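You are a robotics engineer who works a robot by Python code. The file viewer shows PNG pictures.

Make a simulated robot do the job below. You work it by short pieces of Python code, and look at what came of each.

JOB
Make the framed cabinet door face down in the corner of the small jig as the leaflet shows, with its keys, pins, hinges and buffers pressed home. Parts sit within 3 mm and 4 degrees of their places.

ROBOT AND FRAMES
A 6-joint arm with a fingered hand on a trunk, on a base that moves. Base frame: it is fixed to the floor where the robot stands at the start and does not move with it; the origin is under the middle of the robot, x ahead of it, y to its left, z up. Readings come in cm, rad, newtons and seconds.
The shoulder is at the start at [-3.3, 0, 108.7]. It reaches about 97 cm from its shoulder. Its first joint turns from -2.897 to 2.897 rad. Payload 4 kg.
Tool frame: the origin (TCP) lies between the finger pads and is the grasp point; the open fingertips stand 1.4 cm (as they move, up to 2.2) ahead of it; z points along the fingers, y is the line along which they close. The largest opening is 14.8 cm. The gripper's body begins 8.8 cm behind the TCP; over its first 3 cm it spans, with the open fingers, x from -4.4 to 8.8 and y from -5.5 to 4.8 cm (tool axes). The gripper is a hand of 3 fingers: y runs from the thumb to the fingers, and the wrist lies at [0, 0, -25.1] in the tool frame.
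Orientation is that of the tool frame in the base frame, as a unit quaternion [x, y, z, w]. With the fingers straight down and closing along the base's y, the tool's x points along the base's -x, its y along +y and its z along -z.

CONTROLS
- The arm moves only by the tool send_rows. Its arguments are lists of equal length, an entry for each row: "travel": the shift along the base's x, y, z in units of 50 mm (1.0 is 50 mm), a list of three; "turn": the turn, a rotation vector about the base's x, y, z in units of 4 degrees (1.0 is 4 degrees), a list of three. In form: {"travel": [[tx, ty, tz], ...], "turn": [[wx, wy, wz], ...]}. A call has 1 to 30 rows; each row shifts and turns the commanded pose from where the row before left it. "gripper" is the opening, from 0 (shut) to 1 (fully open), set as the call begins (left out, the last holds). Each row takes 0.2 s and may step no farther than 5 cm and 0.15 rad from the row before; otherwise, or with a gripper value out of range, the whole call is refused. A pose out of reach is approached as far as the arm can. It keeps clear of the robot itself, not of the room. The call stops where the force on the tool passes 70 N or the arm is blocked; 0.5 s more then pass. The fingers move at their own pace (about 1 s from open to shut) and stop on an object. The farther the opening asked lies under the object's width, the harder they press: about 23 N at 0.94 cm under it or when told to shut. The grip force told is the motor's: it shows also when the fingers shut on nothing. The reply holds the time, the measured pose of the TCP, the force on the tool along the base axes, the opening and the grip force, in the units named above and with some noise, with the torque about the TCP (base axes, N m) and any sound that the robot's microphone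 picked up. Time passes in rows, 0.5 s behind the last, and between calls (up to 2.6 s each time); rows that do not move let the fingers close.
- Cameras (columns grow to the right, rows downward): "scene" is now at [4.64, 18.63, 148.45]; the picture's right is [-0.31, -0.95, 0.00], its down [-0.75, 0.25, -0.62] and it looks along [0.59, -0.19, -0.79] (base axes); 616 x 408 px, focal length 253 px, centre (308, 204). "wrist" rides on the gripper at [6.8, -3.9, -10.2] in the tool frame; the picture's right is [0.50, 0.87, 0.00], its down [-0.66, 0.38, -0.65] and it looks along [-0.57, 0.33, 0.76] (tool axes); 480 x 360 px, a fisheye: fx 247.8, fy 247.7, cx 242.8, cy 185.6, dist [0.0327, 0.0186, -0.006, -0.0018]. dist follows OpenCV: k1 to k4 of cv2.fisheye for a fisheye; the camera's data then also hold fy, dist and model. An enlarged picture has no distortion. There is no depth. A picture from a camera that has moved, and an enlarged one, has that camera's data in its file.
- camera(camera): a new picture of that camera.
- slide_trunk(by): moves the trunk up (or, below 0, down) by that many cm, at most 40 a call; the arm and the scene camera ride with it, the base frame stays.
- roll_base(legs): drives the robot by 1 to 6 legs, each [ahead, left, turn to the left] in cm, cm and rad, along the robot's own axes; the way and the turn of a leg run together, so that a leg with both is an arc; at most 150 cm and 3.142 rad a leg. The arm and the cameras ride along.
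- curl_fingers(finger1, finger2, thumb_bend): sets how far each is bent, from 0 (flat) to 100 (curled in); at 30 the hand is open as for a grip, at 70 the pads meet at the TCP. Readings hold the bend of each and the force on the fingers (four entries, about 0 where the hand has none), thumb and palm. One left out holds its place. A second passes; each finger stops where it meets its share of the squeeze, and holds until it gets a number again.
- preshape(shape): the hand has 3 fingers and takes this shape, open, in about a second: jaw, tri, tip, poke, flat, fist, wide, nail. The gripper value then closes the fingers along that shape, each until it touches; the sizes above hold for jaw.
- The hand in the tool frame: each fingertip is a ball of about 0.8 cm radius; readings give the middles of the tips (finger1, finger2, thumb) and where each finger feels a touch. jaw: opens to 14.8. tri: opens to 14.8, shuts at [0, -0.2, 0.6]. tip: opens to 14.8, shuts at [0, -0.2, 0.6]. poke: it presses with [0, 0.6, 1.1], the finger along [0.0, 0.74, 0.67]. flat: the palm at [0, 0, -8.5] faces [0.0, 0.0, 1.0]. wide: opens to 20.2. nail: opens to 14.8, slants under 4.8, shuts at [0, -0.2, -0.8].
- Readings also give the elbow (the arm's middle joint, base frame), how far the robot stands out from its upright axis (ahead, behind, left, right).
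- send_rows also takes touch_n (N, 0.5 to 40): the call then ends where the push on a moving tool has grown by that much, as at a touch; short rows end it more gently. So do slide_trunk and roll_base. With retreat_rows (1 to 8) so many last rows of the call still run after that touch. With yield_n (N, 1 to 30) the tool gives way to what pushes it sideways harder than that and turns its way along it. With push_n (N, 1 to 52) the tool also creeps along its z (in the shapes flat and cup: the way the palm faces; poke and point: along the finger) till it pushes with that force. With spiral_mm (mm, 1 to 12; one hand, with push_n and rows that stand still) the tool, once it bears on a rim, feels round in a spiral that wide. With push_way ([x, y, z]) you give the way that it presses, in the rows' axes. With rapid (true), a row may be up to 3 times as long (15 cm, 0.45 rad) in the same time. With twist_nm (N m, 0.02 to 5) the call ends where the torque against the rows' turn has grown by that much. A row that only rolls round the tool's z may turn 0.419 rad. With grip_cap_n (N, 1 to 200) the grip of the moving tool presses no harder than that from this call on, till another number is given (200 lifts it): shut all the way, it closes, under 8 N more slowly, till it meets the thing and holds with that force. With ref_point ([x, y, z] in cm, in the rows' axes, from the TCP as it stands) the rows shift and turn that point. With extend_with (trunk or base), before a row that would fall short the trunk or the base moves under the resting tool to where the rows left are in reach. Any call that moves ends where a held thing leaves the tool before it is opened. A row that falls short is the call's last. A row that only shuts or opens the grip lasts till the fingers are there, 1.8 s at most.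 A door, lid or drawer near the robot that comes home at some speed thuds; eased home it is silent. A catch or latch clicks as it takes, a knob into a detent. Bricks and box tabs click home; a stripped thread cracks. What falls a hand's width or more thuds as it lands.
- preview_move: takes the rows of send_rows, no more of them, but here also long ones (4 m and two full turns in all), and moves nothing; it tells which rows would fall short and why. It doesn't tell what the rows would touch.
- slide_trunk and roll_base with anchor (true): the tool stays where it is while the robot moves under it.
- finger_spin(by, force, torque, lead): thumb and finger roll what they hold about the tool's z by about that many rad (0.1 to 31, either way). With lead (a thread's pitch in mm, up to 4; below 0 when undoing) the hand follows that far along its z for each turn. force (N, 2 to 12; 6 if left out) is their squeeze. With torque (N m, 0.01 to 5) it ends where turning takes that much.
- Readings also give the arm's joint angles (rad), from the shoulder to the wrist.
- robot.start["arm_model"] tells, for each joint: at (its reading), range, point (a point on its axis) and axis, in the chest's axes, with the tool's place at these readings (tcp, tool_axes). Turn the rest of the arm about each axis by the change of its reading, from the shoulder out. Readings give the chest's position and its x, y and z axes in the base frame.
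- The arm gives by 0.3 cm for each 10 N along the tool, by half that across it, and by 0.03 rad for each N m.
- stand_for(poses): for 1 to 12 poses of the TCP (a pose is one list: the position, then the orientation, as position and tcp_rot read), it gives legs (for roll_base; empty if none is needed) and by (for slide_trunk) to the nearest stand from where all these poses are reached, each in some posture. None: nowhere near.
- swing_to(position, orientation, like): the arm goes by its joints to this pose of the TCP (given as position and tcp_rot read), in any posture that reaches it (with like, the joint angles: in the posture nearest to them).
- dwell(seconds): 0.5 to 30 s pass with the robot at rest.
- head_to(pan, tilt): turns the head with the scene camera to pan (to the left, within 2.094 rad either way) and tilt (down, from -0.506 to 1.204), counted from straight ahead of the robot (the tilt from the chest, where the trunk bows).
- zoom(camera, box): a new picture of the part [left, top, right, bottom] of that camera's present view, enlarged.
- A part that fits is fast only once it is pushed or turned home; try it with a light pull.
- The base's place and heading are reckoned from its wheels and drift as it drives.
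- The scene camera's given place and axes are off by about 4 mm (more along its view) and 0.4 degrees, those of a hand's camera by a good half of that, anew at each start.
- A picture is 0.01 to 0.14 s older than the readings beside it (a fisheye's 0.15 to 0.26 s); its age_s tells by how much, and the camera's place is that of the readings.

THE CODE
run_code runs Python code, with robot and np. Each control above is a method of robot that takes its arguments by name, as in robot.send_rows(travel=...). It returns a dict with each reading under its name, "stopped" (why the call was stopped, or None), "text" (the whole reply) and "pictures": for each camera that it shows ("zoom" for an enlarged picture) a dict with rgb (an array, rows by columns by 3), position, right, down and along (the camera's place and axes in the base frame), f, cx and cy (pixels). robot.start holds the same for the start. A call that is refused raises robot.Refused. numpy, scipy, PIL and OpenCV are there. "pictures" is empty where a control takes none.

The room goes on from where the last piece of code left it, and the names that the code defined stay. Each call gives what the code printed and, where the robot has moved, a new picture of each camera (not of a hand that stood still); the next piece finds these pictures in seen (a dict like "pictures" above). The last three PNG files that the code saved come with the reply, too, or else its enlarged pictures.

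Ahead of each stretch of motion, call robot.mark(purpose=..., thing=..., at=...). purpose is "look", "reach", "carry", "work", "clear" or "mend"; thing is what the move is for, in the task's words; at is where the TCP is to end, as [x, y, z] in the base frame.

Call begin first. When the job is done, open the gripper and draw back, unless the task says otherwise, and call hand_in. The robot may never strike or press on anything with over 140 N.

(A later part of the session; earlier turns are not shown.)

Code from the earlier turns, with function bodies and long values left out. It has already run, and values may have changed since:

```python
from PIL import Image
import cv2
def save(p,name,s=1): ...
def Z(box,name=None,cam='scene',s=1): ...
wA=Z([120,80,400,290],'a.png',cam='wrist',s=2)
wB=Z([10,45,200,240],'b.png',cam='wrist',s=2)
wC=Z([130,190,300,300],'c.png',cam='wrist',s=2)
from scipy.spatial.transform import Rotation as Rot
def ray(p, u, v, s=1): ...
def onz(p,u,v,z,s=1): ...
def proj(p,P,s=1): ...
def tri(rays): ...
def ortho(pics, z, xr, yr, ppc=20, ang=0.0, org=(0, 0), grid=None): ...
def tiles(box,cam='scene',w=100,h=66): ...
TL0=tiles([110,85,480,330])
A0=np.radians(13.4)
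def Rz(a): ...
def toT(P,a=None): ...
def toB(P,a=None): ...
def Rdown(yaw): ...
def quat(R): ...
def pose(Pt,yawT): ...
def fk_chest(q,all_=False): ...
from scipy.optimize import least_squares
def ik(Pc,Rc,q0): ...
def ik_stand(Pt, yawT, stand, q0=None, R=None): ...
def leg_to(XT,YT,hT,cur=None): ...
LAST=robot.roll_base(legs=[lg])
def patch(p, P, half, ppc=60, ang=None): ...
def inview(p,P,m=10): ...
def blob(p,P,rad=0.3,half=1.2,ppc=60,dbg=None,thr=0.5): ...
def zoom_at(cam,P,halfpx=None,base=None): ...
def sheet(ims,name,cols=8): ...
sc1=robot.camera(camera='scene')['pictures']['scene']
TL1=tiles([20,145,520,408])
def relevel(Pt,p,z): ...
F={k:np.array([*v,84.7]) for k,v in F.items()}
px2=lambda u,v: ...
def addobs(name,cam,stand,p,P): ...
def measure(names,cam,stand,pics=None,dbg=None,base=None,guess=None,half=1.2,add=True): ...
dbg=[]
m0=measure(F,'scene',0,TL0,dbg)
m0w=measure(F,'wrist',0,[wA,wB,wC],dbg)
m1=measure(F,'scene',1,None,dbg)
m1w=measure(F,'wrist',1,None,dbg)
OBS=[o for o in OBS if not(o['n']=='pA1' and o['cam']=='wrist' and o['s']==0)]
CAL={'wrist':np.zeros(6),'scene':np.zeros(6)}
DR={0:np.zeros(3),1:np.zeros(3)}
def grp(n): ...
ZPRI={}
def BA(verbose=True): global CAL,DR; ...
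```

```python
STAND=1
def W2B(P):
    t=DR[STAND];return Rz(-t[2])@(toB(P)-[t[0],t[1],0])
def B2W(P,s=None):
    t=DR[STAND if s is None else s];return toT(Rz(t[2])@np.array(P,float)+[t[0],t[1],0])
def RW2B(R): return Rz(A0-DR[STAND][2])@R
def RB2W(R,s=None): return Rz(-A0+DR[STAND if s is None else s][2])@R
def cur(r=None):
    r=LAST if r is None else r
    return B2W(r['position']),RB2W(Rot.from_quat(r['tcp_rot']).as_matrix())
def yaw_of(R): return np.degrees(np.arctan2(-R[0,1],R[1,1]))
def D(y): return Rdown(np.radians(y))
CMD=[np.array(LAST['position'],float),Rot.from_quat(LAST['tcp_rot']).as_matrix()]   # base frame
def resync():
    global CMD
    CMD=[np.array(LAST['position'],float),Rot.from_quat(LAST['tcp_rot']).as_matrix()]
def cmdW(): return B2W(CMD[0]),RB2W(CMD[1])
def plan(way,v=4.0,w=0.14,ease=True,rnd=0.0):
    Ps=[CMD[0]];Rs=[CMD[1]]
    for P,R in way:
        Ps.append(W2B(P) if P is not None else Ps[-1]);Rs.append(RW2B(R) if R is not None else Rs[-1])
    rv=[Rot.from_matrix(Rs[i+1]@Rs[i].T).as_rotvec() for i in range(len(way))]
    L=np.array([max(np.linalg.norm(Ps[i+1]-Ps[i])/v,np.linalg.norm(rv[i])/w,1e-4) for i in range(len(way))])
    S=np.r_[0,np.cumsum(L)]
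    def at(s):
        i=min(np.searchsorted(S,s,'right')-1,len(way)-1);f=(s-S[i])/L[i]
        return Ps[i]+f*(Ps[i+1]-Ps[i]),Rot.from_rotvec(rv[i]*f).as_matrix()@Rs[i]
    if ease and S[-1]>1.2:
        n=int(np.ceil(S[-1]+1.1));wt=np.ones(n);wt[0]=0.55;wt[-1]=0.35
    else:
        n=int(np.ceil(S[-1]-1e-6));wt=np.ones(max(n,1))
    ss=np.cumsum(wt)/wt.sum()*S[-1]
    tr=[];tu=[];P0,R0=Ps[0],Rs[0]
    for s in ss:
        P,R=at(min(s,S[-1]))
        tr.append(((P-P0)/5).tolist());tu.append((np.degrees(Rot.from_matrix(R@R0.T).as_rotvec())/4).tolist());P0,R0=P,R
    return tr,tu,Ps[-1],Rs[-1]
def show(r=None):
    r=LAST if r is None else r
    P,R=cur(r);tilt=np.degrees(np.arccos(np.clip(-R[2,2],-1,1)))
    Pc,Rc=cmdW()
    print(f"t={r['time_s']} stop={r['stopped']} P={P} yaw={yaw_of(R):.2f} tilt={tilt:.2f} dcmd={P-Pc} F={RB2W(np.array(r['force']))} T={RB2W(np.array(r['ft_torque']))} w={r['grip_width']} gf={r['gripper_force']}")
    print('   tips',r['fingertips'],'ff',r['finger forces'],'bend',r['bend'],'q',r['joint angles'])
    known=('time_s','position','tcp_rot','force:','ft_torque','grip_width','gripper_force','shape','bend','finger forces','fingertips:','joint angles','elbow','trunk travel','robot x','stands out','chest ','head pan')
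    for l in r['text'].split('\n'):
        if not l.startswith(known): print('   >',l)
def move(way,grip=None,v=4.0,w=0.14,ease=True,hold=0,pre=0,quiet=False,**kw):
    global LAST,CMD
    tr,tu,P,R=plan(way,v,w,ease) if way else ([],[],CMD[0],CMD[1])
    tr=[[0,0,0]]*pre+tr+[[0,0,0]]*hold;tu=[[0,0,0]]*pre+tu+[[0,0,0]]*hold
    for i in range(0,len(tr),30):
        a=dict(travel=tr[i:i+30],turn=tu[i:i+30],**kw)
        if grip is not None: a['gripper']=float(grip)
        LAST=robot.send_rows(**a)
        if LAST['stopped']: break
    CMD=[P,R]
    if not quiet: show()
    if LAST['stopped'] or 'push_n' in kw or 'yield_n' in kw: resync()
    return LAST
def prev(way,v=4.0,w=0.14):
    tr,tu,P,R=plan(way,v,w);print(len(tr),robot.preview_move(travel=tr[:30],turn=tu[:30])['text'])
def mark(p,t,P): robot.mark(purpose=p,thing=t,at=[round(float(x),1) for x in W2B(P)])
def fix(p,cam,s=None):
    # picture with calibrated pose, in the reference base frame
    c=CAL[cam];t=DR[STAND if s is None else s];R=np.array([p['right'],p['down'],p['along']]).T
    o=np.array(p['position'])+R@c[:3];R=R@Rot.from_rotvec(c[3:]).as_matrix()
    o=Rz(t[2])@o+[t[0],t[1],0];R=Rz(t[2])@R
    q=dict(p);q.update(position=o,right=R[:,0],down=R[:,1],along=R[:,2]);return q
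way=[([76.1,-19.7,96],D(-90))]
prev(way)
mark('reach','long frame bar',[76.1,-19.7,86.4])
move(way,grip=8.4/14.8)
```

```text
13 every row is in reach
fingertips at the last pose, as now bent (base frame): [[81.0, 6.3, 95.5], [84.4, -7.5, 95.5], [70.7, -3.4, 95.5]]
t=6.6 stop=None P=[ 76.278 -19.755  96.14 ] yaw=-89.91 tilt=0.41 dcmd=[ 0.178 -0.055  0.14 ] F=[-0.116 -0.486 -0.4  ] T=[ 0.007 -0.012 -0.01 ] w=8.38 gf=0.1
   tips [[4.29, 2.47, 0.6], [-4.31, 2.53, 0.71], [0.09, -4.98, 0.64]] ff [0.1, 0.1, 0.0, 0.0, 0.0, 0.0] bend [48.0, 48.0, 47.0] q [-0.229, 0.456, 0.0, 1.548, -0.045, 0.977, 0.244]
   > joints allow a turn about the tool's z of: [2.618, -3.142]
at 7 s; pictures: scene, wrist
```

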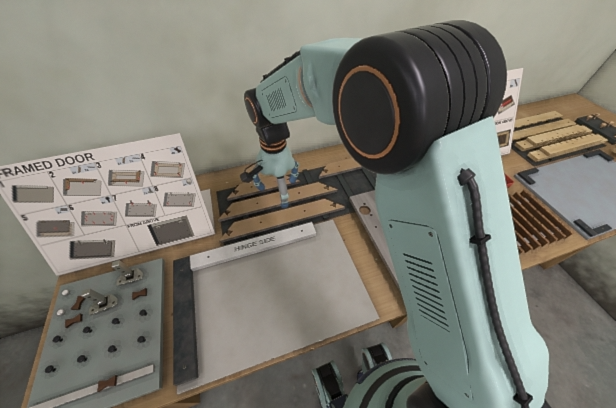

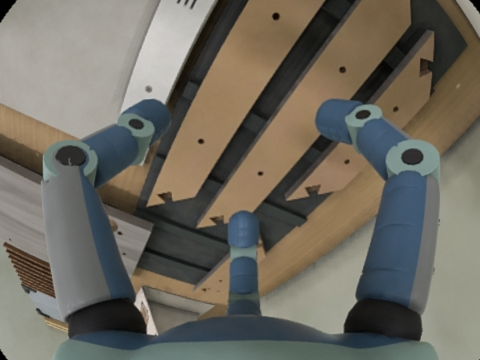

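```python
dbg=[]
m=measure([n for n in F if n[0]!='p' or n in('pd1','pd2','pH1','pA1')],'wrist',1,None,dbg);sheet(dbg,'a.png',8);print(m.keys())
zz=Z([140,40,320,260],'b.png',cam='scene',s=2)
Z([235,135,325,225],'b.png',s=2)
Z([40,60,240,260],'c.png',cam='wrist',s=2)
```

```text
dict_keys(['wsR', 'L1a', 'L1b', 'L2a', 'L2b', 'S1a', 'S1b', 'S2b', 'pA1', 'pd1'])
at 7 s; pictures: a.png, b.png, c.png
```

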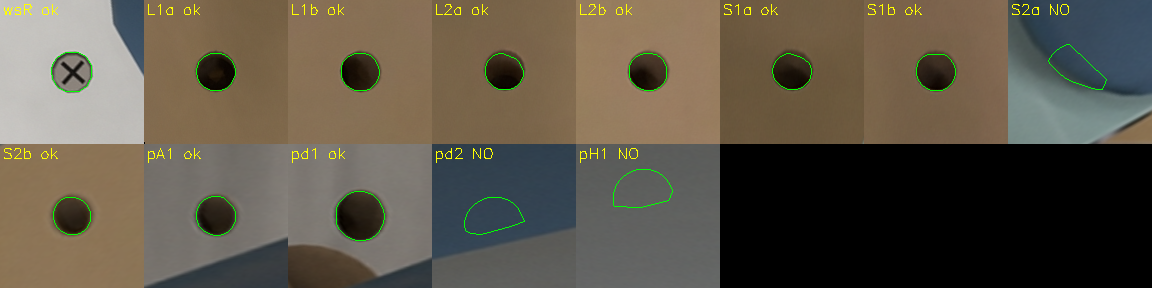

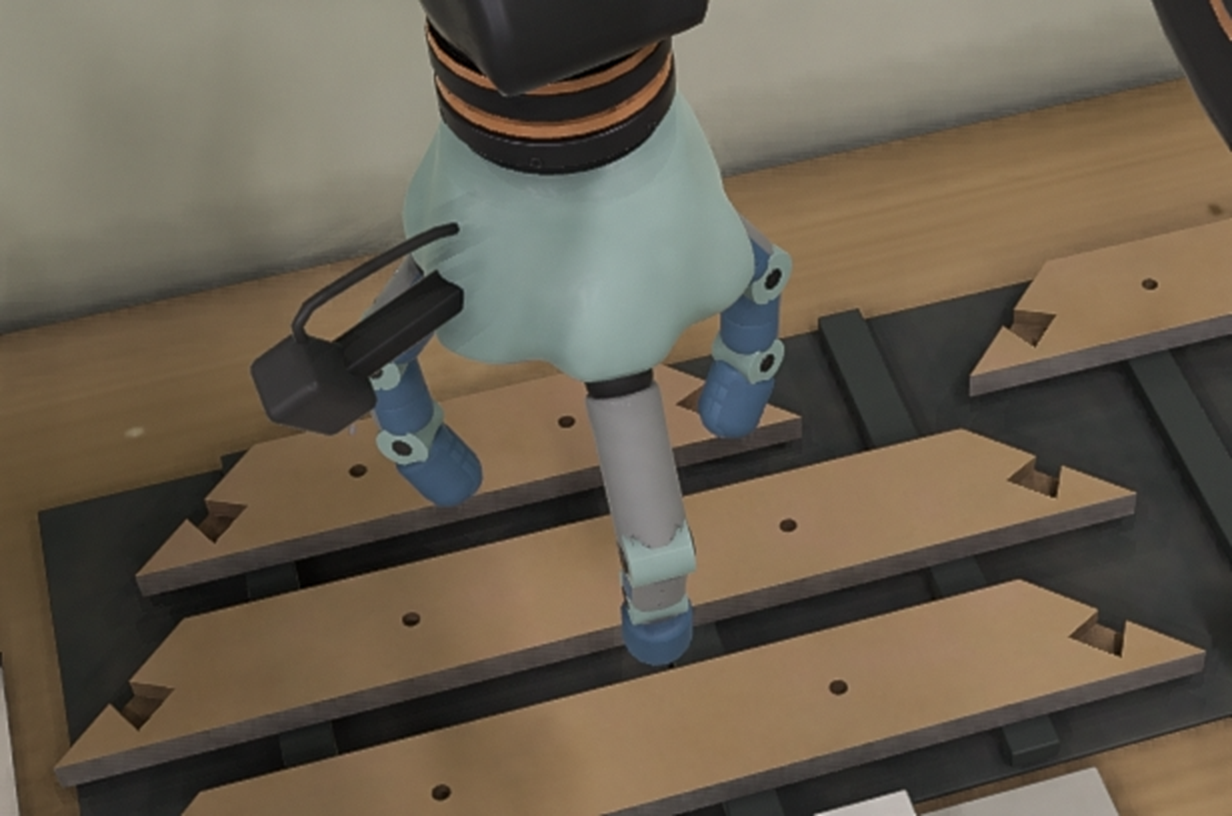

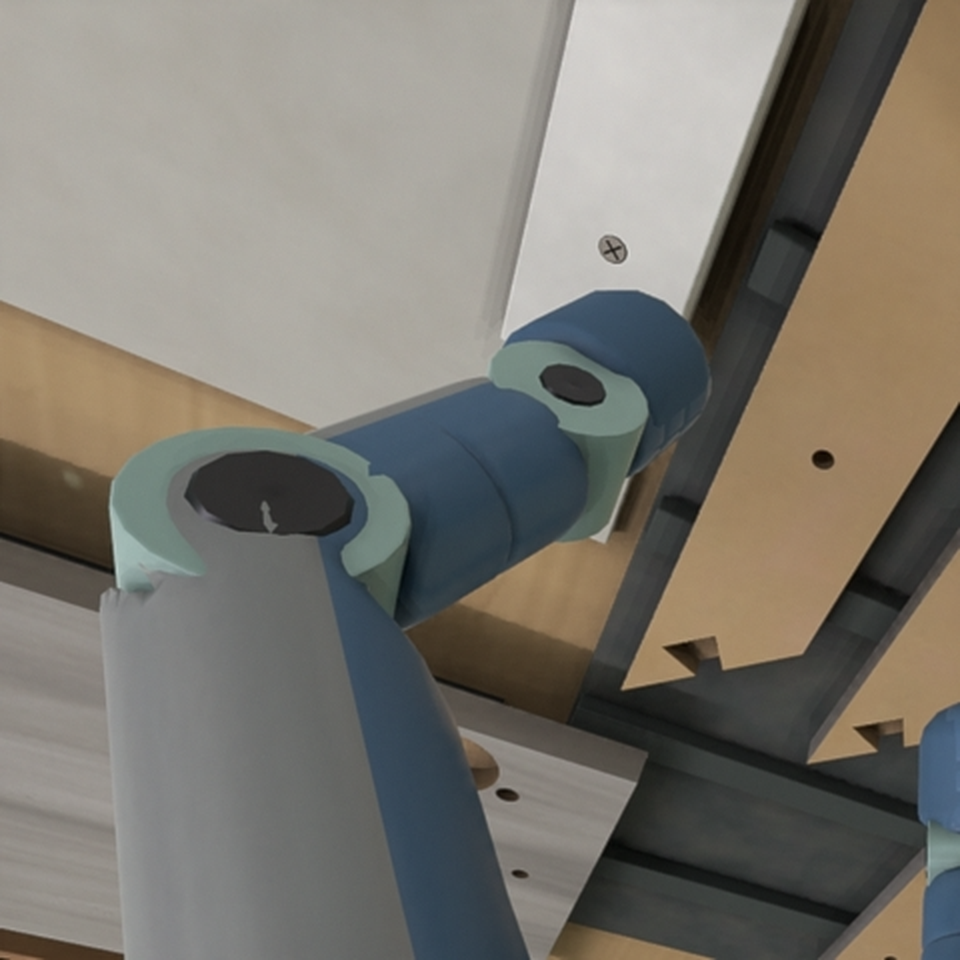

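```python
BA()
for n in list(F)[:10]: print(n,F[n])
P,R=cur()
for t in LAST['fingertips']: print(P+R@np.array(t))
# finger joint hubs of finger1 and thumb, from the wrist picture, in tool frame (planes of the fingers)
wp=robot.camera(camera='wrist')['pictures']['wrist']
def tool_ray(p,u,v,s=1):
    o,d=ray(p,u,v,s);Pb=np.array(LAST['position']);Rb=Rot.from_quat(LAST['tcp_rot']).as_matrix()
    return Rb.T@(o-Pb),Rb.T@d
for n,uv in {'pip':(73,156),'dip':(137,124),'tip':(152,115)}.items():
    o,d=tool_ray(wp,*uv);off=0.85 if n!='tip' else 0
    print(n,o+d*(off-o[0])/d[0])
TL=[fix(t,'scene') for t in tiles([170,150,400,400])]
Image.fromarray(ortho(TL,F['wsL'][2],(36,96),(-42,16),22,A0,grid=2)).save('a.png')
```

```text
wrist [-0.071  0.179  0.152] [-0.245  0.06   0.17 ] sd [0.106 0.165 0.182] [0.035 0.121 0.139]
scene [ 0.035 -0.477  0.298] [-0.264 -0.142 -0.157] sd [0.197 0.16  0.208] [0.026 0.116 0.146]
drift {0: array([-0.086,  0.417, -0.004]), 1: array([0., 0., 0.])}
z {'bars': (np.float64(84.59), np.float64(0.24)), 'fence': (np.float64(84.75), np.float64(0.24)), 'panel': (np.float64(86.56), np.float64(0.24))} rms 0.033 worst [('wsL', 'scene', 0, np.float64(0.09)), ('pA1', 'wrist', 1, np.float64(0.07)), ('pd4', 'scene', 0, np.float64(0.07)), ('pd1', 'wrist', 1, np.float64(0.06))]
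wsL [68.519  3.191 84.745]
wsR [ 68.526 -23.736  84.745]
L1a [ 75.338 -12.791  84.587]
L1b [ 75.341 -26.719  84.587]
L2a [ 82.918 -13.278  84.587]
L2b [ 82.919 -27.229  84.587]
S1a [ 90.513 -12.773  84.587]
S1b [ 90.508 -20.751  84.587]
S2a [ 90.49  -44.652  84.587]
S2b [ 90.478 -52.623  84.587]
[ 78.746 -15.463  95.547]
[ 78.82  -24.063  95.457]
[ 71.303 -19.674  95.466]
pip [ 0.85  -6.634 -4.617]
dip [ 0.85  -5.482 -1.523]
tip [ 0.    -5.375  1.077]
at 7 s; pictures: a.png
```

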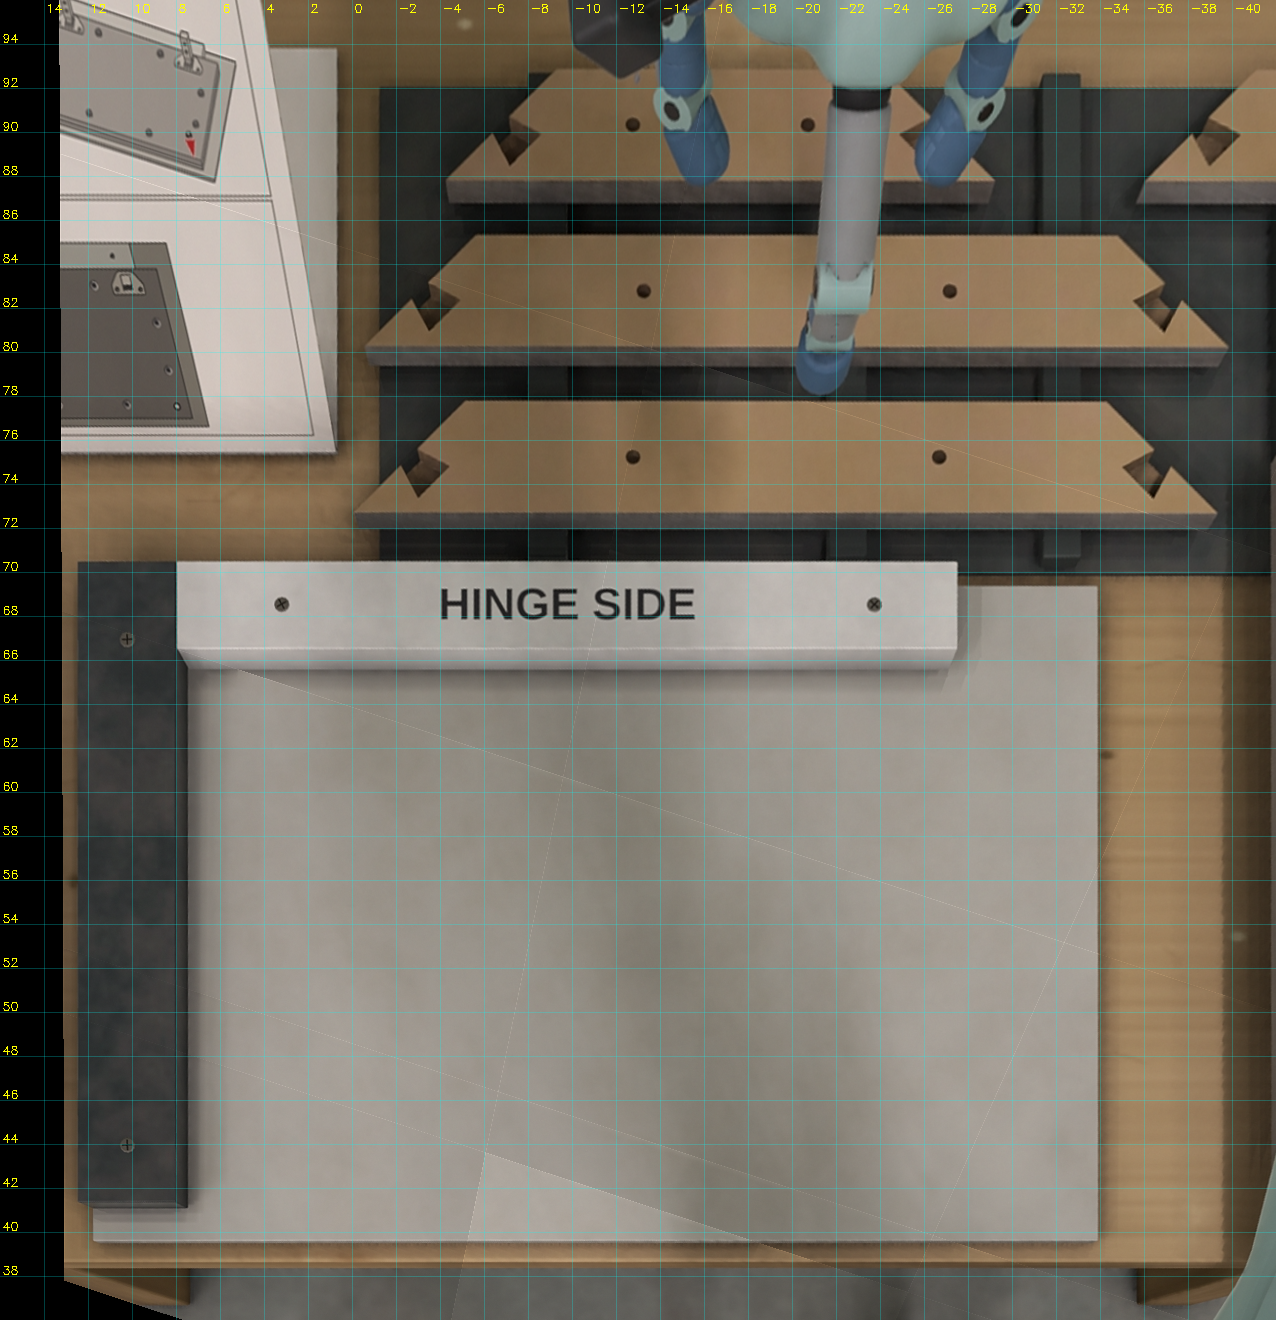

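```python
def err():
    P,R=cur();Pc,Rc=cmdW();return P-Pc,R@Rc.T
def comp(P,R):
    e,E=err();return np.array(P,float)-e,E.T@R
move([comp([76.5,-19.75,87.3],D(-90))],v=3.5)
dbg=[]
m=measure(['L1a','L1b','L2a','L2b','wsR','S1a','S1b'],'wrist',1,None,dbg,add=False);sheet(dbg,'a.png',8);print(m)
```

```text
t=7.8 stop=None P=[ 76.414 -19.705  87.31 ] yaw=-89.84 tilt=0.16 dcmd=[ 0.092 -0.01   0.15 ] F=[ 0.482  0.296 -0.8  ] T=[0.026 0.025 0.04 ] w=8.38 gf=0.1
   tips [[4.29, 2.47, 0.6], [-4.31, 2.53, 0.71], [0.09, -4.98, 0.64]] ff [0.0, 0.1, 0.0, 0.0, 0.1, 0.1] bend [48.0, 48.0, 47.0] q [-0.22, 0.593, 0.0, 1.585, -0.044, 0.806, 0.239]
   > joints allow a turn about the tool's z of: [2.618, -3.142]
{'L1a': array([ 75.013, -12.508,  84.587]), 'L1b': array([ 75.056, -26.143,  84.587]), 'L2a': array([ 82.399, -12.965,  84.587]), 'L2b': array([ 82.445, -26.599,  84.587]), 'S1a': array([ 89.78 , -12.464,  84.587]), 'S1b': array([ 89.871, -20.182,  84.587])}
at 8 s; pictures: scene, wrist, a.png
```

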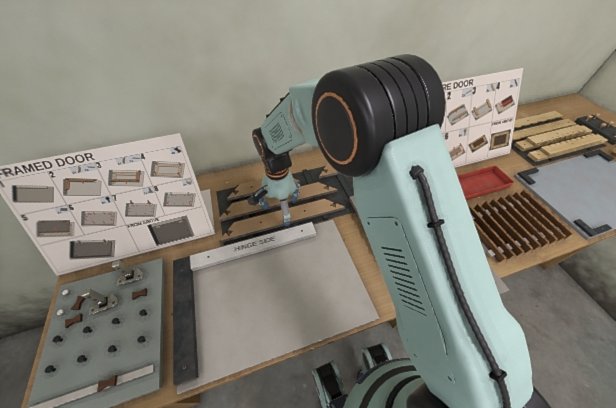

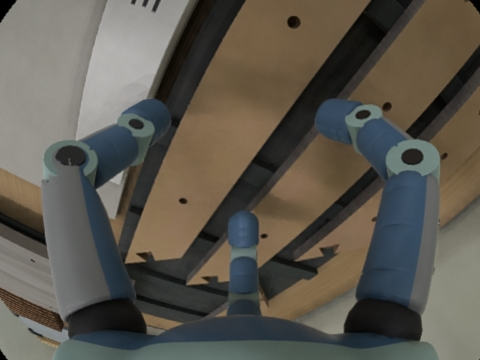

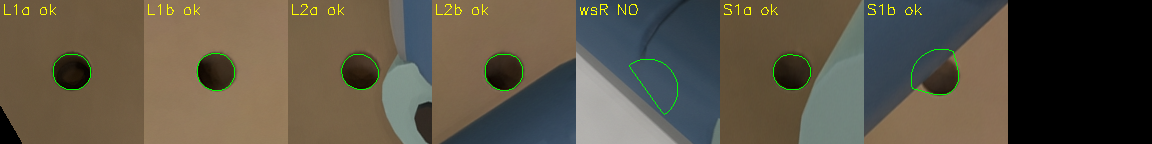

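```python
m=measure(['L1a','L1b','L2a','L2b','S1a'],'wrist',1,None)
BA()
for n in list(F)[:10]: print(n,F[n])
P,R=cur();wb=robot.camera(camera='wrist')['pictures']['wrist']
ims=[]
for t in LAST['fingertips']:
    C=P+R@np.array(t);print(C)
    z=zoom_at('wrist',W2B(C),base=wb)
    im=z['rgb'].copy()
    for q,col in ((z,(255,0,0)),(fix(z,'wrist'),(0,255,0))):
        Cb=toB(C);d=Cb-q['position'];d/=np.linalg.norm(d);a=np.cross(d,[0,0,1]);a/=np.linalg.norm(a);b=np.cross(d,a)
        uv=proj(q,[Cb+0.8*(a*np.cos(t_)+b*np.sin(t_)) for t_ in np.linspace(0,6.28,40)])
        cv2.polylines(im,[np.round(uv).astype(np.int32)],True,col,1)
    ims.append(im)
sheet(ims,'a.png',3)
```

```text
wrist [-0.045  0.25  -0.058] [-0.06   0.032  0.066] sd [0.105 0.162 0.178] [0.036 0.119 0.138]
scene [-0.063 -0.395 -0.058] [-0.301 -0.07  -0.327] sd [0.196 0.156 0.201] [0.026 0.114 0.144]
drift {0: array([-0.245,  0.418, -0.004]), 1: array([0., 0., 0.])}
z {'bars': (np.float64(84.43), np.float64(0.24)), 'fence': (np.float64(84.63), np.float64(0.24)), 'panel': (np.float64(86.54), np.float64(0.24))} rms 0.052 worst [('S1a', 'wrist', 1, np.float64(0.23)), ('S1b', 'wrist', 1, np.float64(0.19)), ('L2a', 'wrist', 1, np.float64(0.14)), ('L2b', 'wrist', 1, np.float64(0.13))]
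wsL [68.306  3.334 84.634]
wsR [ 68.397 -23.725  84.634]
L1a [ 75.226 -12.665  84.431]
L1b [ 75.256 -26.715  84.431]
L2a [ 82.842 -13.14   84.431]
L2b [ 82.871 -27.202  84.431]
S1a [ 90.447 -12.624  84.431]
S1b [ 90.489 -20.665  84.431]
S2a [ 90.539 -44.699  84.431]
S2b [ 90.564 -52.729  84.431]
[ 78.872 -15.407  86.723]
[ 78.956 -24.006  86.589]
[ 71.434 -19.627  86.669]
at 8 s; pictures: a.png
```

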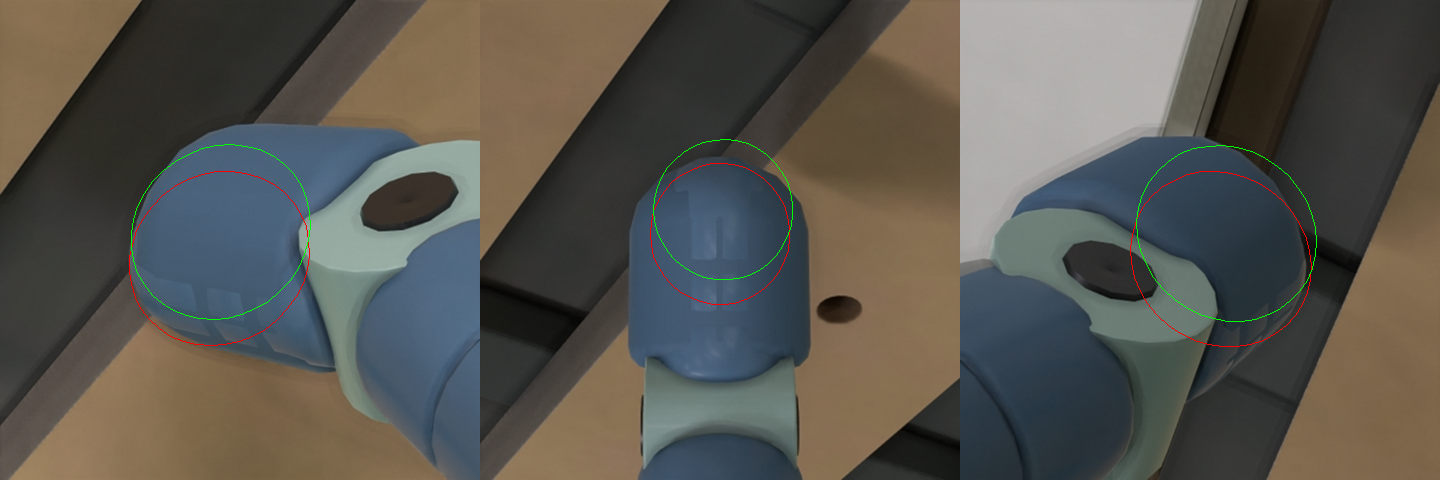

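```python
views={}
for o in OBS: views.setdefault((o['cam'],o['s'],tuple(o['o'])),[]).append(o)
for k,os in views.items():
    t=DR[k[1]];R=os[0]['R']
    P=np.array([Rz(-t[2])@(toB(F[o['n']])-[t[0],t[1],0]) for o in os]);dc=np.array([np.linalg.solve(R,o['d']) for o in os])
    def f(x): return np.cross(P-(os[0]['o']+R@x[:3]),dc@Rot.from_rotvec(x[3:]).as_matrix().T@R.T).ravel()
    s=least_squares(f,np.zeros(6));print(k[:2],toT(k[2]),len(os),s.x[:3],np.degrees(s.x[3:]),np.abs(s.fun).max().round(3))
r=robot.camera(camera='wrist');print(r['text'],r.keys());wp=r['pictures']['wrist']
Pb=np.array(LAST['position']);Rb=Rot.from_quat(LAST['tcp_rot']).as_matrix()
print(Rb.T@(wp['position']-Pb),Rb.T@wp['right'],Rb.T@wp['down'],Rb.T@wp['along'],wp['age_s'],LAST['pictures']['wrist']['position'],wp['position'])
```

```text
('scene', 0) [  8.831  17.048 148.45 ] 22 [ 0.116 -0.187 -0.135] [-0.207 -0.166 -0.353] 0.02
('wrist', 0) [ 21.017 -30.614 124.12 ] 15 [-0.103  0.337 -0.055] [-0.011  0.082  0.138] 0.021
('scene', 1) [ 29.931 -12.877 148.45 ] 24 [-0.02  -0.325 -0.063] [-0.244 -0.103 -0.34 ] 0.019
('wrist', 1) [ 52.626 -56.514 124.09 ] 17 [-0.116  0.218 -0.077] [-0.084  0.106  0.147] 0.018
('wrist', 1) [ 72.353 -13.104 106.33 ] 10 [0.064 0.117 0.056] [-0.113 -0.237 -0.293] 0.014
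('wrist', 1) [ 72.581 -13.138  97.39 ] 5 [ 0.028  0.324 -0.042] [ 0.01  -0.023  0.038] 0.004
taken dict_keys(['stopped', 'text', 'taken', 'pictures'])
Traceback (most recent call last):
  File "code21", line 10, in <module>
    print(Rb.T@(wp['position']-Pb),Rb.T@wp['right'],Rb.T@wp['down'],Rb.T@wp['along'],wp['age_s'],LAST['pictures']['wrist']['position'],wp['position'])
                                                                                                 ~~~~~~~~~~~~~~~~^^^^^^^^^
KeyError: 'wrist'
at 8 s; pictures: none, as the robot has not moved
```

```python
def rest(s=0.5,quiet=False):
    global LAST
    LAST=robot.dwell(seconds=s)
    if not quiet: show()
def camrel():
    wp=robot.camera(camera='wrist')['pictures']['wrist']
    Pb=np.array(LAST['position']);Rb=Rot.from_quat(LAST['tcp_rot']).as_matrix()
    print(Rb.T@(wp['position']-Pb),Rb.T@wp['right'],Rb.T@wp['down'],Rb.T@wp['along'],wp['age_s'],wp['position'],wp['along'],LAST['position'],LAST['tcp_rot'])
camrel();print(measure(['L1a','L1b','L2a'],'wrist',1,None,add=False))
rest();camrel();print(measure(['L1a','L1b','L2a'],'wrist',1,None,add=False))
rest();camrel();print(measure(['L1a','L1b','L2a'],'wrist',1,None,add=False))
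```

```text
[  6.606  -3.811 -10.063] [0.499 0.866 0.002] [-0.655  0.379 -0.653] [-0.567  0.325  0.757] 0.202 [73.65  4.04 97.39] [ 0.448 -0.473 -0.759] [78.9, -1.46, 87.31] [0.619, 0.786, 0.001, -0.001]
{'L1a': array([ 75.042, -12.501,  84.431]), 'L1b': array([ 75.093, -26.307,  84.431]), 'L2a': array([ 81.576, -14.312,  84.431])}
t=8.3 stop=None P=[ 76.431 -19.72   87.34 ] yaw=-89.84 tilt=0.16 dcmd=[ 0.109 -0.025  0.18 ] F=[ 0.171 -0.144  0.   ] T=[-0.027  0.017  0.01 ] w=8.38 gf=0.0
   tips [[4.29, 2.47, 0.6], [-4.31, 2.53, 0.71], [0.09, -4.98, 0.64]] ff [0.0, 0.0, 0.1, 0.1, 0.0, 0.0] bend [48.0, 48.0, 47.0] q [-0.22, 0.593, 0.0, 1.587, -0.044, 0.806, 0.239]
   > mean force: [0.05, -0.06, -0.18]
[  6.608  -3.821 -10.063] [0.499 0.866 0.002] [-0.655  0.379 -0.653] [-0.567  0.325  0.757] 0.212 [73.66  4.03 97.42] [ 0.449 -0.472 -0.759] [78.92, -1.47, 87.34] [0.619, 0.786, 0.001, -0.001]
{'L1a': array([ 75.022, -12.502,  84.431]), 'L1b': array([ 75.064, -26.383,  84.431]), 'L2a': array([ 81.62 , -14.324,  84.431])}
t=8.8 stop=None P=[ 76.433 -19.71   87.35 ] yaw=-89.84 tilt=0.16 dcmd=[ 0.112 -0.015  0.19 ] F=[-0.306 -0.852 -0.2  ] T=[-0.019  0.005  0.02 ] w=8.38 gf=0.3
   tips [[4.29, 2.47, 0.6], [-4.31, 2.53, 0.71], [0.09, -4.98, 0.64]] ff [0.0, 0.2, 0.1, 0.1, 0.0, 0.1] bend [48.0, 48.0, 47.0] q [-0.22, 0.593, 0.0, 1.587, -0.044, 0.806, 0.239]
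   > mean force: [-0.04, 0.15, 0.2]
[  6.598  -3.823 -10.063] [0.499 0.866 0.001] [-0.655  0.379 -0.653] [-0.567  0.325  0.757] 0.189 [73.66  4.03 97.43] [ 0.449 -0.472 -0.759] [78.92, -1.46, 87.35] [0.619, 0.786, 0.001, -0.001]
{'L1a': array([ 75.019, -12.505,  84.431]), 'L1b': array([ 75.06 , -26.381,  84.431]), 'L2a': array([ 81.628, -14.324,  84.431])}
at 9 s; pictures: scene, wrist, 208_zoom.png, 209_zoom.png, 210_zoom.png
```

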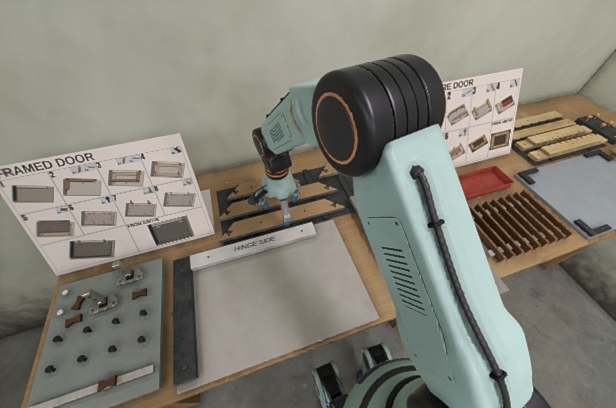

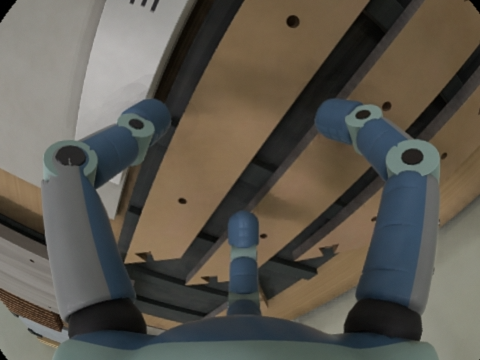

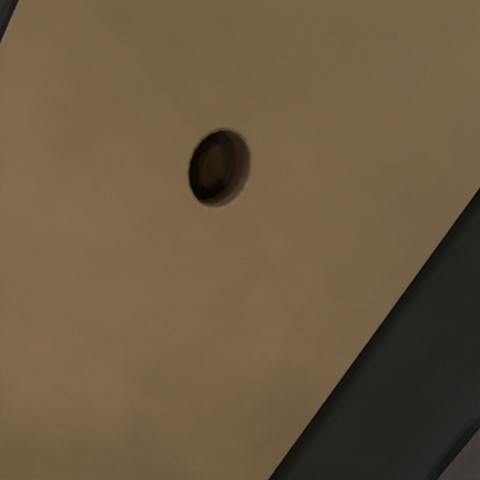

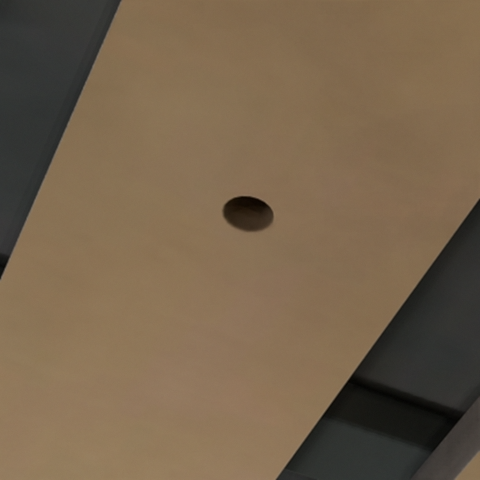

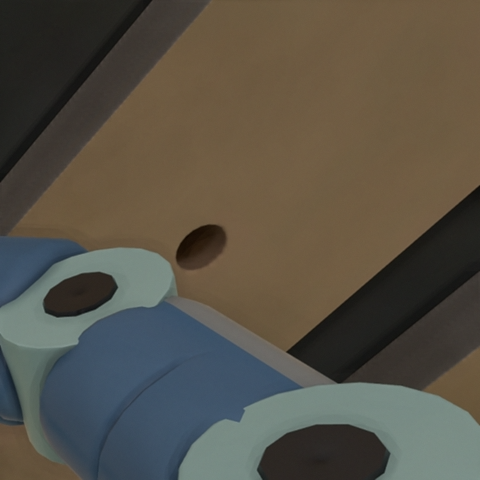

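```python
OBS=[o for o in OBS if not(o['cam']=='wrist' and o['s']==1 and o['o'][2]<110)]
_addobs=addobs
def addobs(name,cam,stand,p,P):
    _addobs(name,cam,stand,p,P);OBS[-1]['tcp']=(np.array(LAST['position']),Rot.from_quat(LAST['tcp_rot']).as_matrix(),LAST['joint angles'])
measure(['L1a','L1b','L2b','S1a'],'wrist',1,None)
move([comp([76.35,-19.65,84.7],D(-90))],v=0.8,touch_n=4)
if not LAST['stopped']:
    move([],grip=0.0,hold=5)
    camrel()
```

```text
t=10.4 stop=None P=[ 76.411 -19.715  84.56 ] yaw=-90.24 tilt=0.36 dcmd=[ 0.173 -0.08   0.05 ] F=[-0.056  0.63   1.6  ] T=[-0.038 -0.032 -0.01 ] w=8.38 gf=0.0
   tips [[4.29, 2.47, 0.6], [-4.31, 2.53, 0.71], [0.09, -4.98, 0.64]] ff [0.0, 0.1, 0.1, 0.0, 0.0, 0.1] bend [48.0, 48.0, 47.0] q [-0.223, 0.639, 0.0, 1.588, -0.054, 0.764, 0.257]
   > joints allow a turn about the tool's z of: [2.618, -3.142]
t=12.7 stop=None P=[ 76.635 -20.159  84.62 ] yaw=-90.65 tilt=0.41 dcmd=[ 0.396 -0.524  0.11 ] F=[  5.191 -15.32    0.4  ] T=[-0.145 -0.048 -0.24 ] w=6.08 gf=23.1
   tips [[1.92, 2.17, 0.35], [-3.4, 2.07, 0.62], [0.02, -3.97, 0.53]] ff [19.0, 21.9, 0.1, 0.0, 25.5, 0.0] bend [61.0, 53.0, 52.0] q [-0.216, 0.639, 0.0, 1.59, -0.063, 0.759, 0.265]
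   > mean force: [4.18, -6.34, 0.09]
   > touch: [[1.9, 1.65, 0.29], [-3.12, 2.13, 1.2], [0.0, -3.49, 0.56]]
   > joints allow a turn about the tool's z of: [2.618, -3.142]
[  6.671  -3.89  -10.088] [ 0.499  0.866 -0.001] [-0.655  0.377 -0.655] [-0.567  0.328  0.756] 0.199 [73.96  3.87 94.67] [ 0.444 -0.486 -0.752] [79.22, -1.85, 84.62] [0.624, 0.781, -0.003, 0.002]
at 13 s; pictures: scene, wrist, 214_zoom.png, 215_zoom.png, 216_zoom.png
```

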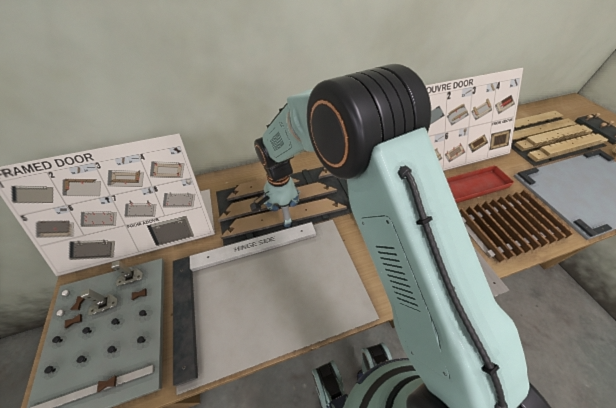

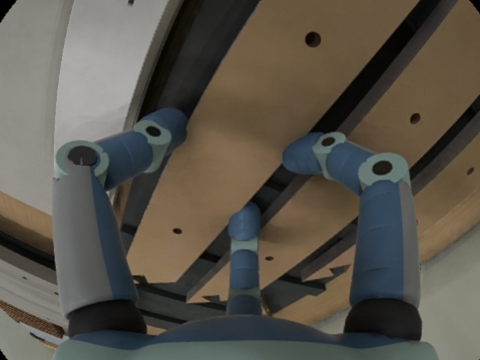

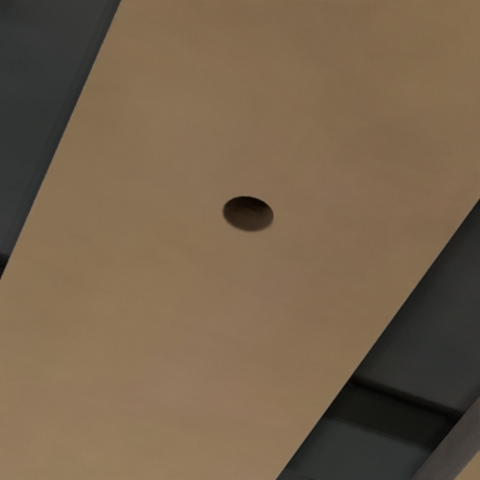

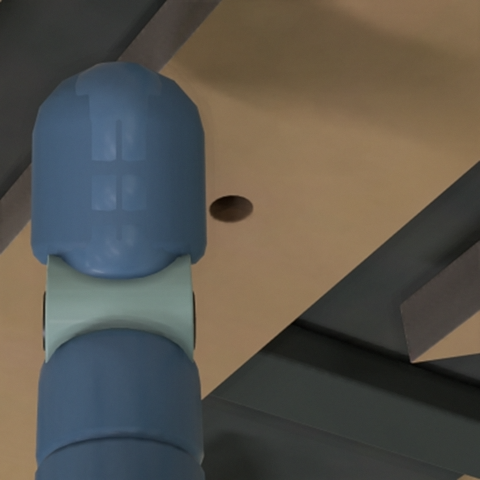

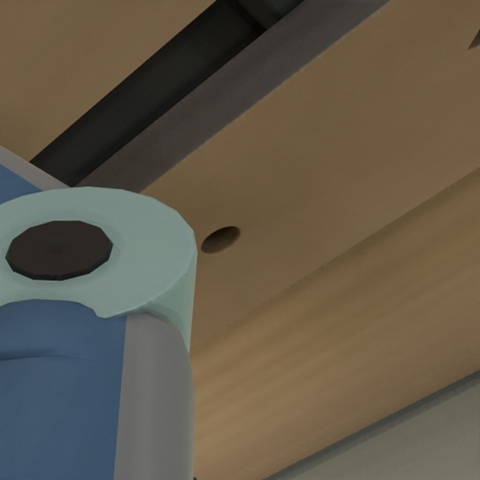

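```python
mark('mend','long frame bar',[76.35,-19.65,84.9])
move([([76.25,-19.6,84.83],None)],grip=8.1/14.8,pre=2,hold=1)
print(measure(['L1a','L1b','L2a'],'wrist',1,None,add=False))
move([],grip=0.0,hold=5,grip_cap_n=8)
dbg=[];print(measure(['L1a','L1b','L2a'],'wrist',1,None,dbg,add=False));sheet(dbg,'a.png')
```

```text
t=15.2 stop=None P=[ 76.286 -19.551  84.95 ] yaw=-90.33 tilt=0.41 dcmd=[0.036 0.049 0.12 ] F=[ 0.097 -0.023 -0.8  ] T=[-0.017  0.014  0.   ] w=8.18 gf=0.0
   tips [[4.17, 2.43, 0.6], [-4.2, 2.47, 0.64], [0.05, -4.88, 0.56]] ff [0.0, 0.0, 0.1, 0.0, 0.1, 0.0] bend [48.0, 48.0, 48.0] q [-0.222, 0.634, 0.0, 1.588, -0.045, 0.77, 0.251]
   > joints allow a turn about the tool's z of: [2.618, -3.142]
{'L1a': array([ 75.159, -12.846,  84.431]), 'L1b': array([ 75.222, -26.843,  84.431]), 'L2a': array([ 84.211, -14.159,  84.431])}
t=17.1 stop=None P=[ 76.303 -19.607  84.91 ] yaw=-90.24 tilt=0.57 dcmd=[ 0.053 -0.007  0.08 ] F=[0.218 0.051 0.7  ] T=[-0.003  0.032  0.01 ] w=6.37 gf=8.3
   tips [[2.97, 1.96, 0.5], [-2.73, 1.84, 0.5], [0.0, -4.29, 0.64]] ff [2.6, 4.4, 0.0, 0.1, 6.9, 0.0] bend [55.0, 57.0, 51.0] q [-0.22, 0.634, 0.0, 1.588, -0.044, 0.77, 0.248]
   > mean force: [0.4, 0.02, 0.18]
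   > touch: [[3.12, 1.3, 0.57], [-2.72, 1.24, 0.52], [-0.03, -3.81, 0.64]]
   > joints allow a turn about the tool's z of: [2.618, -3.142]
{'L1a': array([ 75.139, -13.133,  84.431]), 'L1b': array([ 75.025, -26.974,  84.431])}
at 17 s; pictures: scene, wrist, a.png
```

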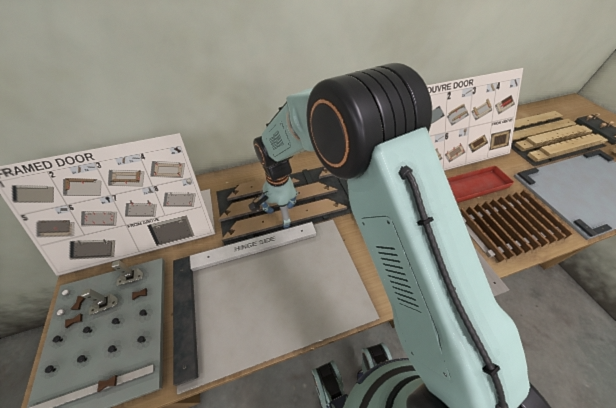

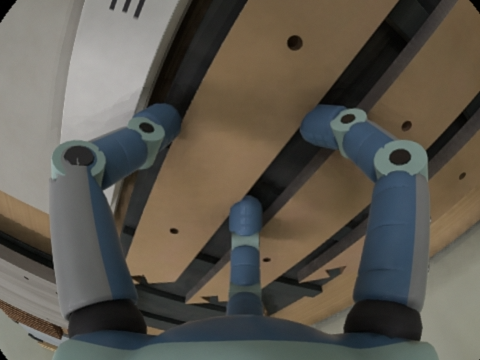

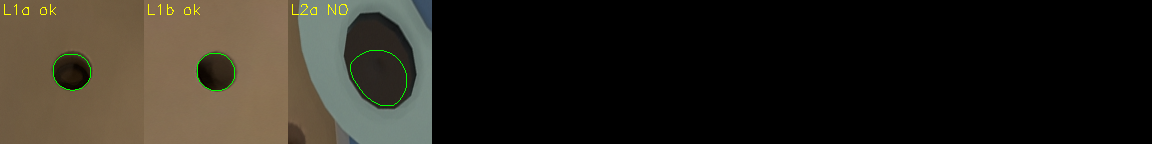

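```python
mark('carry','long frame bar',[60.4,-12.7,84.2])
way=[([76.2,-19.6,88.5],D(-90)),([71,-18.5,92],D(-80)),([57.5,-15,92],D(-10)),([57.5,-13.5,91],D(60)),([60.3,-12.8,88],D(90))]
prev(way)
move(way,v=3.5,hold=1);camrel()
```

```text
25 every row is in reach
fingertips at the last pose, as now bent (base frame): [[60.5, -1.9, 87.6], [59.3, 3.7, 87.6], [66.0, 2.5, 87.5]]
t=22.9 stop=None P=[ 60.449 -12.972  87.91 ] yaw=89.84 tilt=0.11 dcmd=[ 0.149 -0.172 -0.09 ] F=[ 0.079 -0.533 -0.4  ] T=[ 0.005  0.019 -0.01 ] w=6.24 gf=7.7
   tips [[2.99, 1.67, 0.58], [-2.65, 1.69, 0.54], [0.03, -4.55, 0.65]] ff [4.3, 6.4, 0.0, 0.0, 10.8, 0.0] bend [56.0, 58.0, 50.0] q [-0.466, 0.342, 0.0, 2.082, -0.133, 0.579, -2.573]
   > touch: [[2.96, 1.13, 0.72], [-2.61, 1.17, 0.59], [-0.04, -3.91, 0.6]]
   > joints allow a turn about the tool's z of: [5.585, -0.349]
[  6.778  -3.94  -10.378] [0.502 0.865 0.001] [-0.654  0.38  -0.654] [-0.566  0.328  0.757] 0.199 [67.21 -4.29 98.29] [-0.45   0.475 -0.757] [61.81, 1.39, 87.91] [0.784, -0.621, 0.0, 0.001]
at 23 s; pictures: scene, wrist
```

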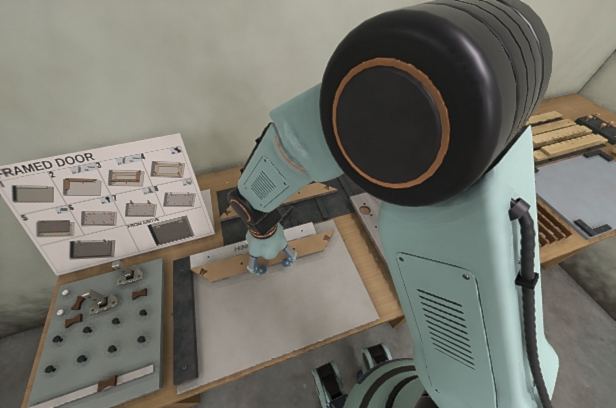

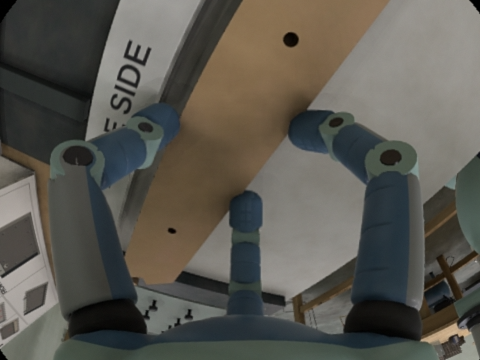

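```python
def sceneortho(z,xr,yr,ppc,name='a.png',grid=None,ret=False):
    b=robot.camera(camera='scene')['pictures']['scene']
    uv=proj(b,[W2B([x,y,z]) for x in xr for y in yr])
    box=[max(0,uv[:,0].min()-3),max(0,uv[:,1].min()-3),min(610,uv[:,0].max()+3),min(402,uv[:,1].max()+3)]
    TL=[fix(t,'scene') for t in tiles(box)]
    im=ortho([fix(b,'scene')]+TL,z,xr,yr,ppc,A0,grid=grid)
    if name: Image.fromarray(im).save(name)
    return TL if ret else None
def holeW(cam,Pw,dbg=None,base=None,half=1.2,rad=0.3):
    z=zoom_at(cam,W2B(Pw),base=base)
    if z is None: return None
    r=blob(fix(z,cam),toB(Pw),rad=rad,dbg=dbg,half=half)
    return None if r is None else toT(r[0])
dbg=[]
print(measure(['wsL','wsR','L2a','L2b','S1a','S1b'],'wrist',1,None,dbg,add=False))
P,R=cur()
for x in (-7.45,6.55):
    g=P+R@[x,-1.4,0.3];print(g,holeW('wrist',g,dbg),holeW('scene',g,dbg))
sheet(dbg,'b.png')
sceneortho(87.6,(50,74),(-36,14),24,grid=2)
```

```text
{}
[61.87  -5.527 87.599] [61.877 -5.15  87.599] [61.988 -5.425 87.599]
[ 61.83  -19.527  87.616] [ 61.903 -19.418  87.616] [ 61.769 -19.437  87.616]
at 23 s; pictures: b.png, a.png
```

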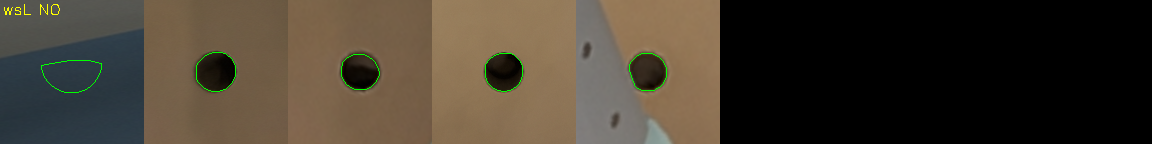

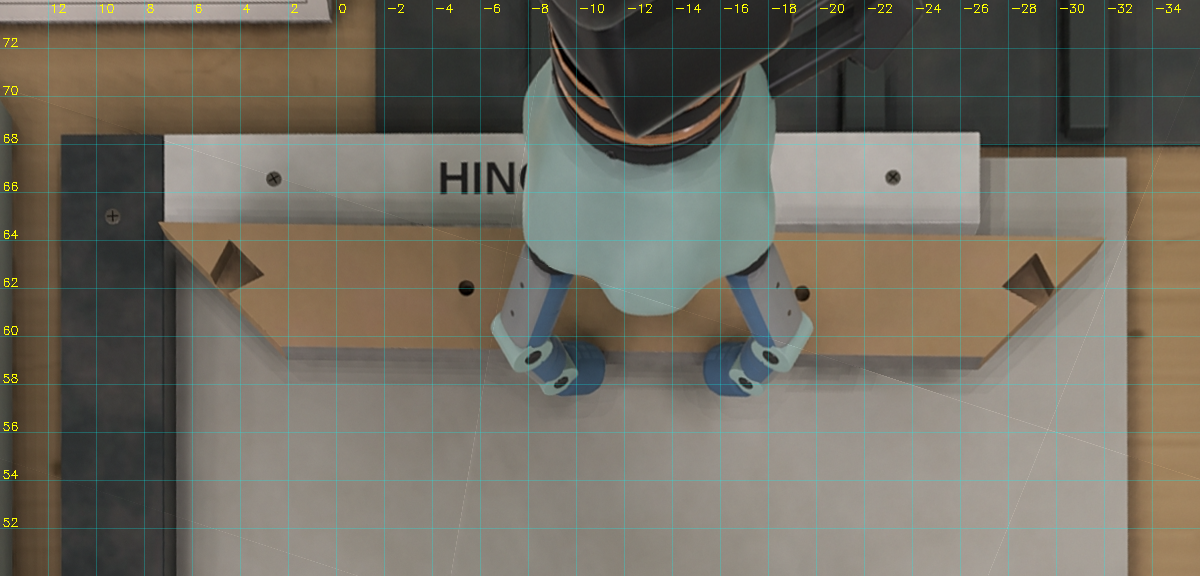

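```python
move([comp([60.15,-12.95,85.2],D(89.2))],v=1.5)
move([comp([60.15,-12.95,84.0],D(89.2))],v=0.3,ease=False,touch_n=3)
```

```text
t=23.9 stop=None P=[ 60.159 -12.852  85.39 ] yaw=89.26 tilt=0.23 dcmd=[ 0.159 -0.074  0.1  ] F=[ 0.486 -0.116 -2.1  ] T=[-0.039  0.009  0.03 ] w=6.24 gf=7.3
   tips [[2.99, 1.67, 0.58], [-2.65, 1.69, 0.54], [0.03, -4.55, 0.65]] ff [4.2, 6.3, 0.0, 0.0, 10.7, 0.0] bend [56.0, 58.0, 50.0] q [-0.468, 0.396, 0.0, 2.094, -0.148, 0.513, -2.545]
   > touch: [[3.04, 1.11, 0.72], [-2.6, 1.08, 0.51], [0.03, -3.99, 0.69]]
   > joints allow a turn about the tool's z of: [5.585, -0.349]
t=25.3 stop=stopped in row 5: the force on the tool changed by as much as was asked; the commanded pose now lies on the row's line, as far along as the tool got P=[ 60.217 -12.783  84.49 ] yaw=89.42 tilt=0.41 dcmd=[0.226 0.093 0.59 ] F=[ 0.435  0.102 -1.1  ] T=[-0.007  0.012 -0.01 ] w=6.17 gf=8.2
   tips [[2.85, 1.84, 0.37], [-2.3, 1.73, 0.49], [0.04, -4.45, 0.49]] ff [3.4, 5.9, 0.1, 0.0, 9.4, 0.1] bend [57.0, 59.0, 51.0] q [-0.461, 0.412, 0.0, 2.101, -0.141, 0.483, -2.557]
   > touch: [[2.79, 1.17, 0.4], [-2.32, 1.26, 0.55], [-0.02, -3.86, 0.61]]
   > joints allow a turn about the tool's z of: [5.585, -0.349]
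   > stopped in row 5: the force on the tool changed by as much as was asked; the commanded pose now lies on the row's line, as far along as the tool got
at 25 s; pictures: scene, wrist
```

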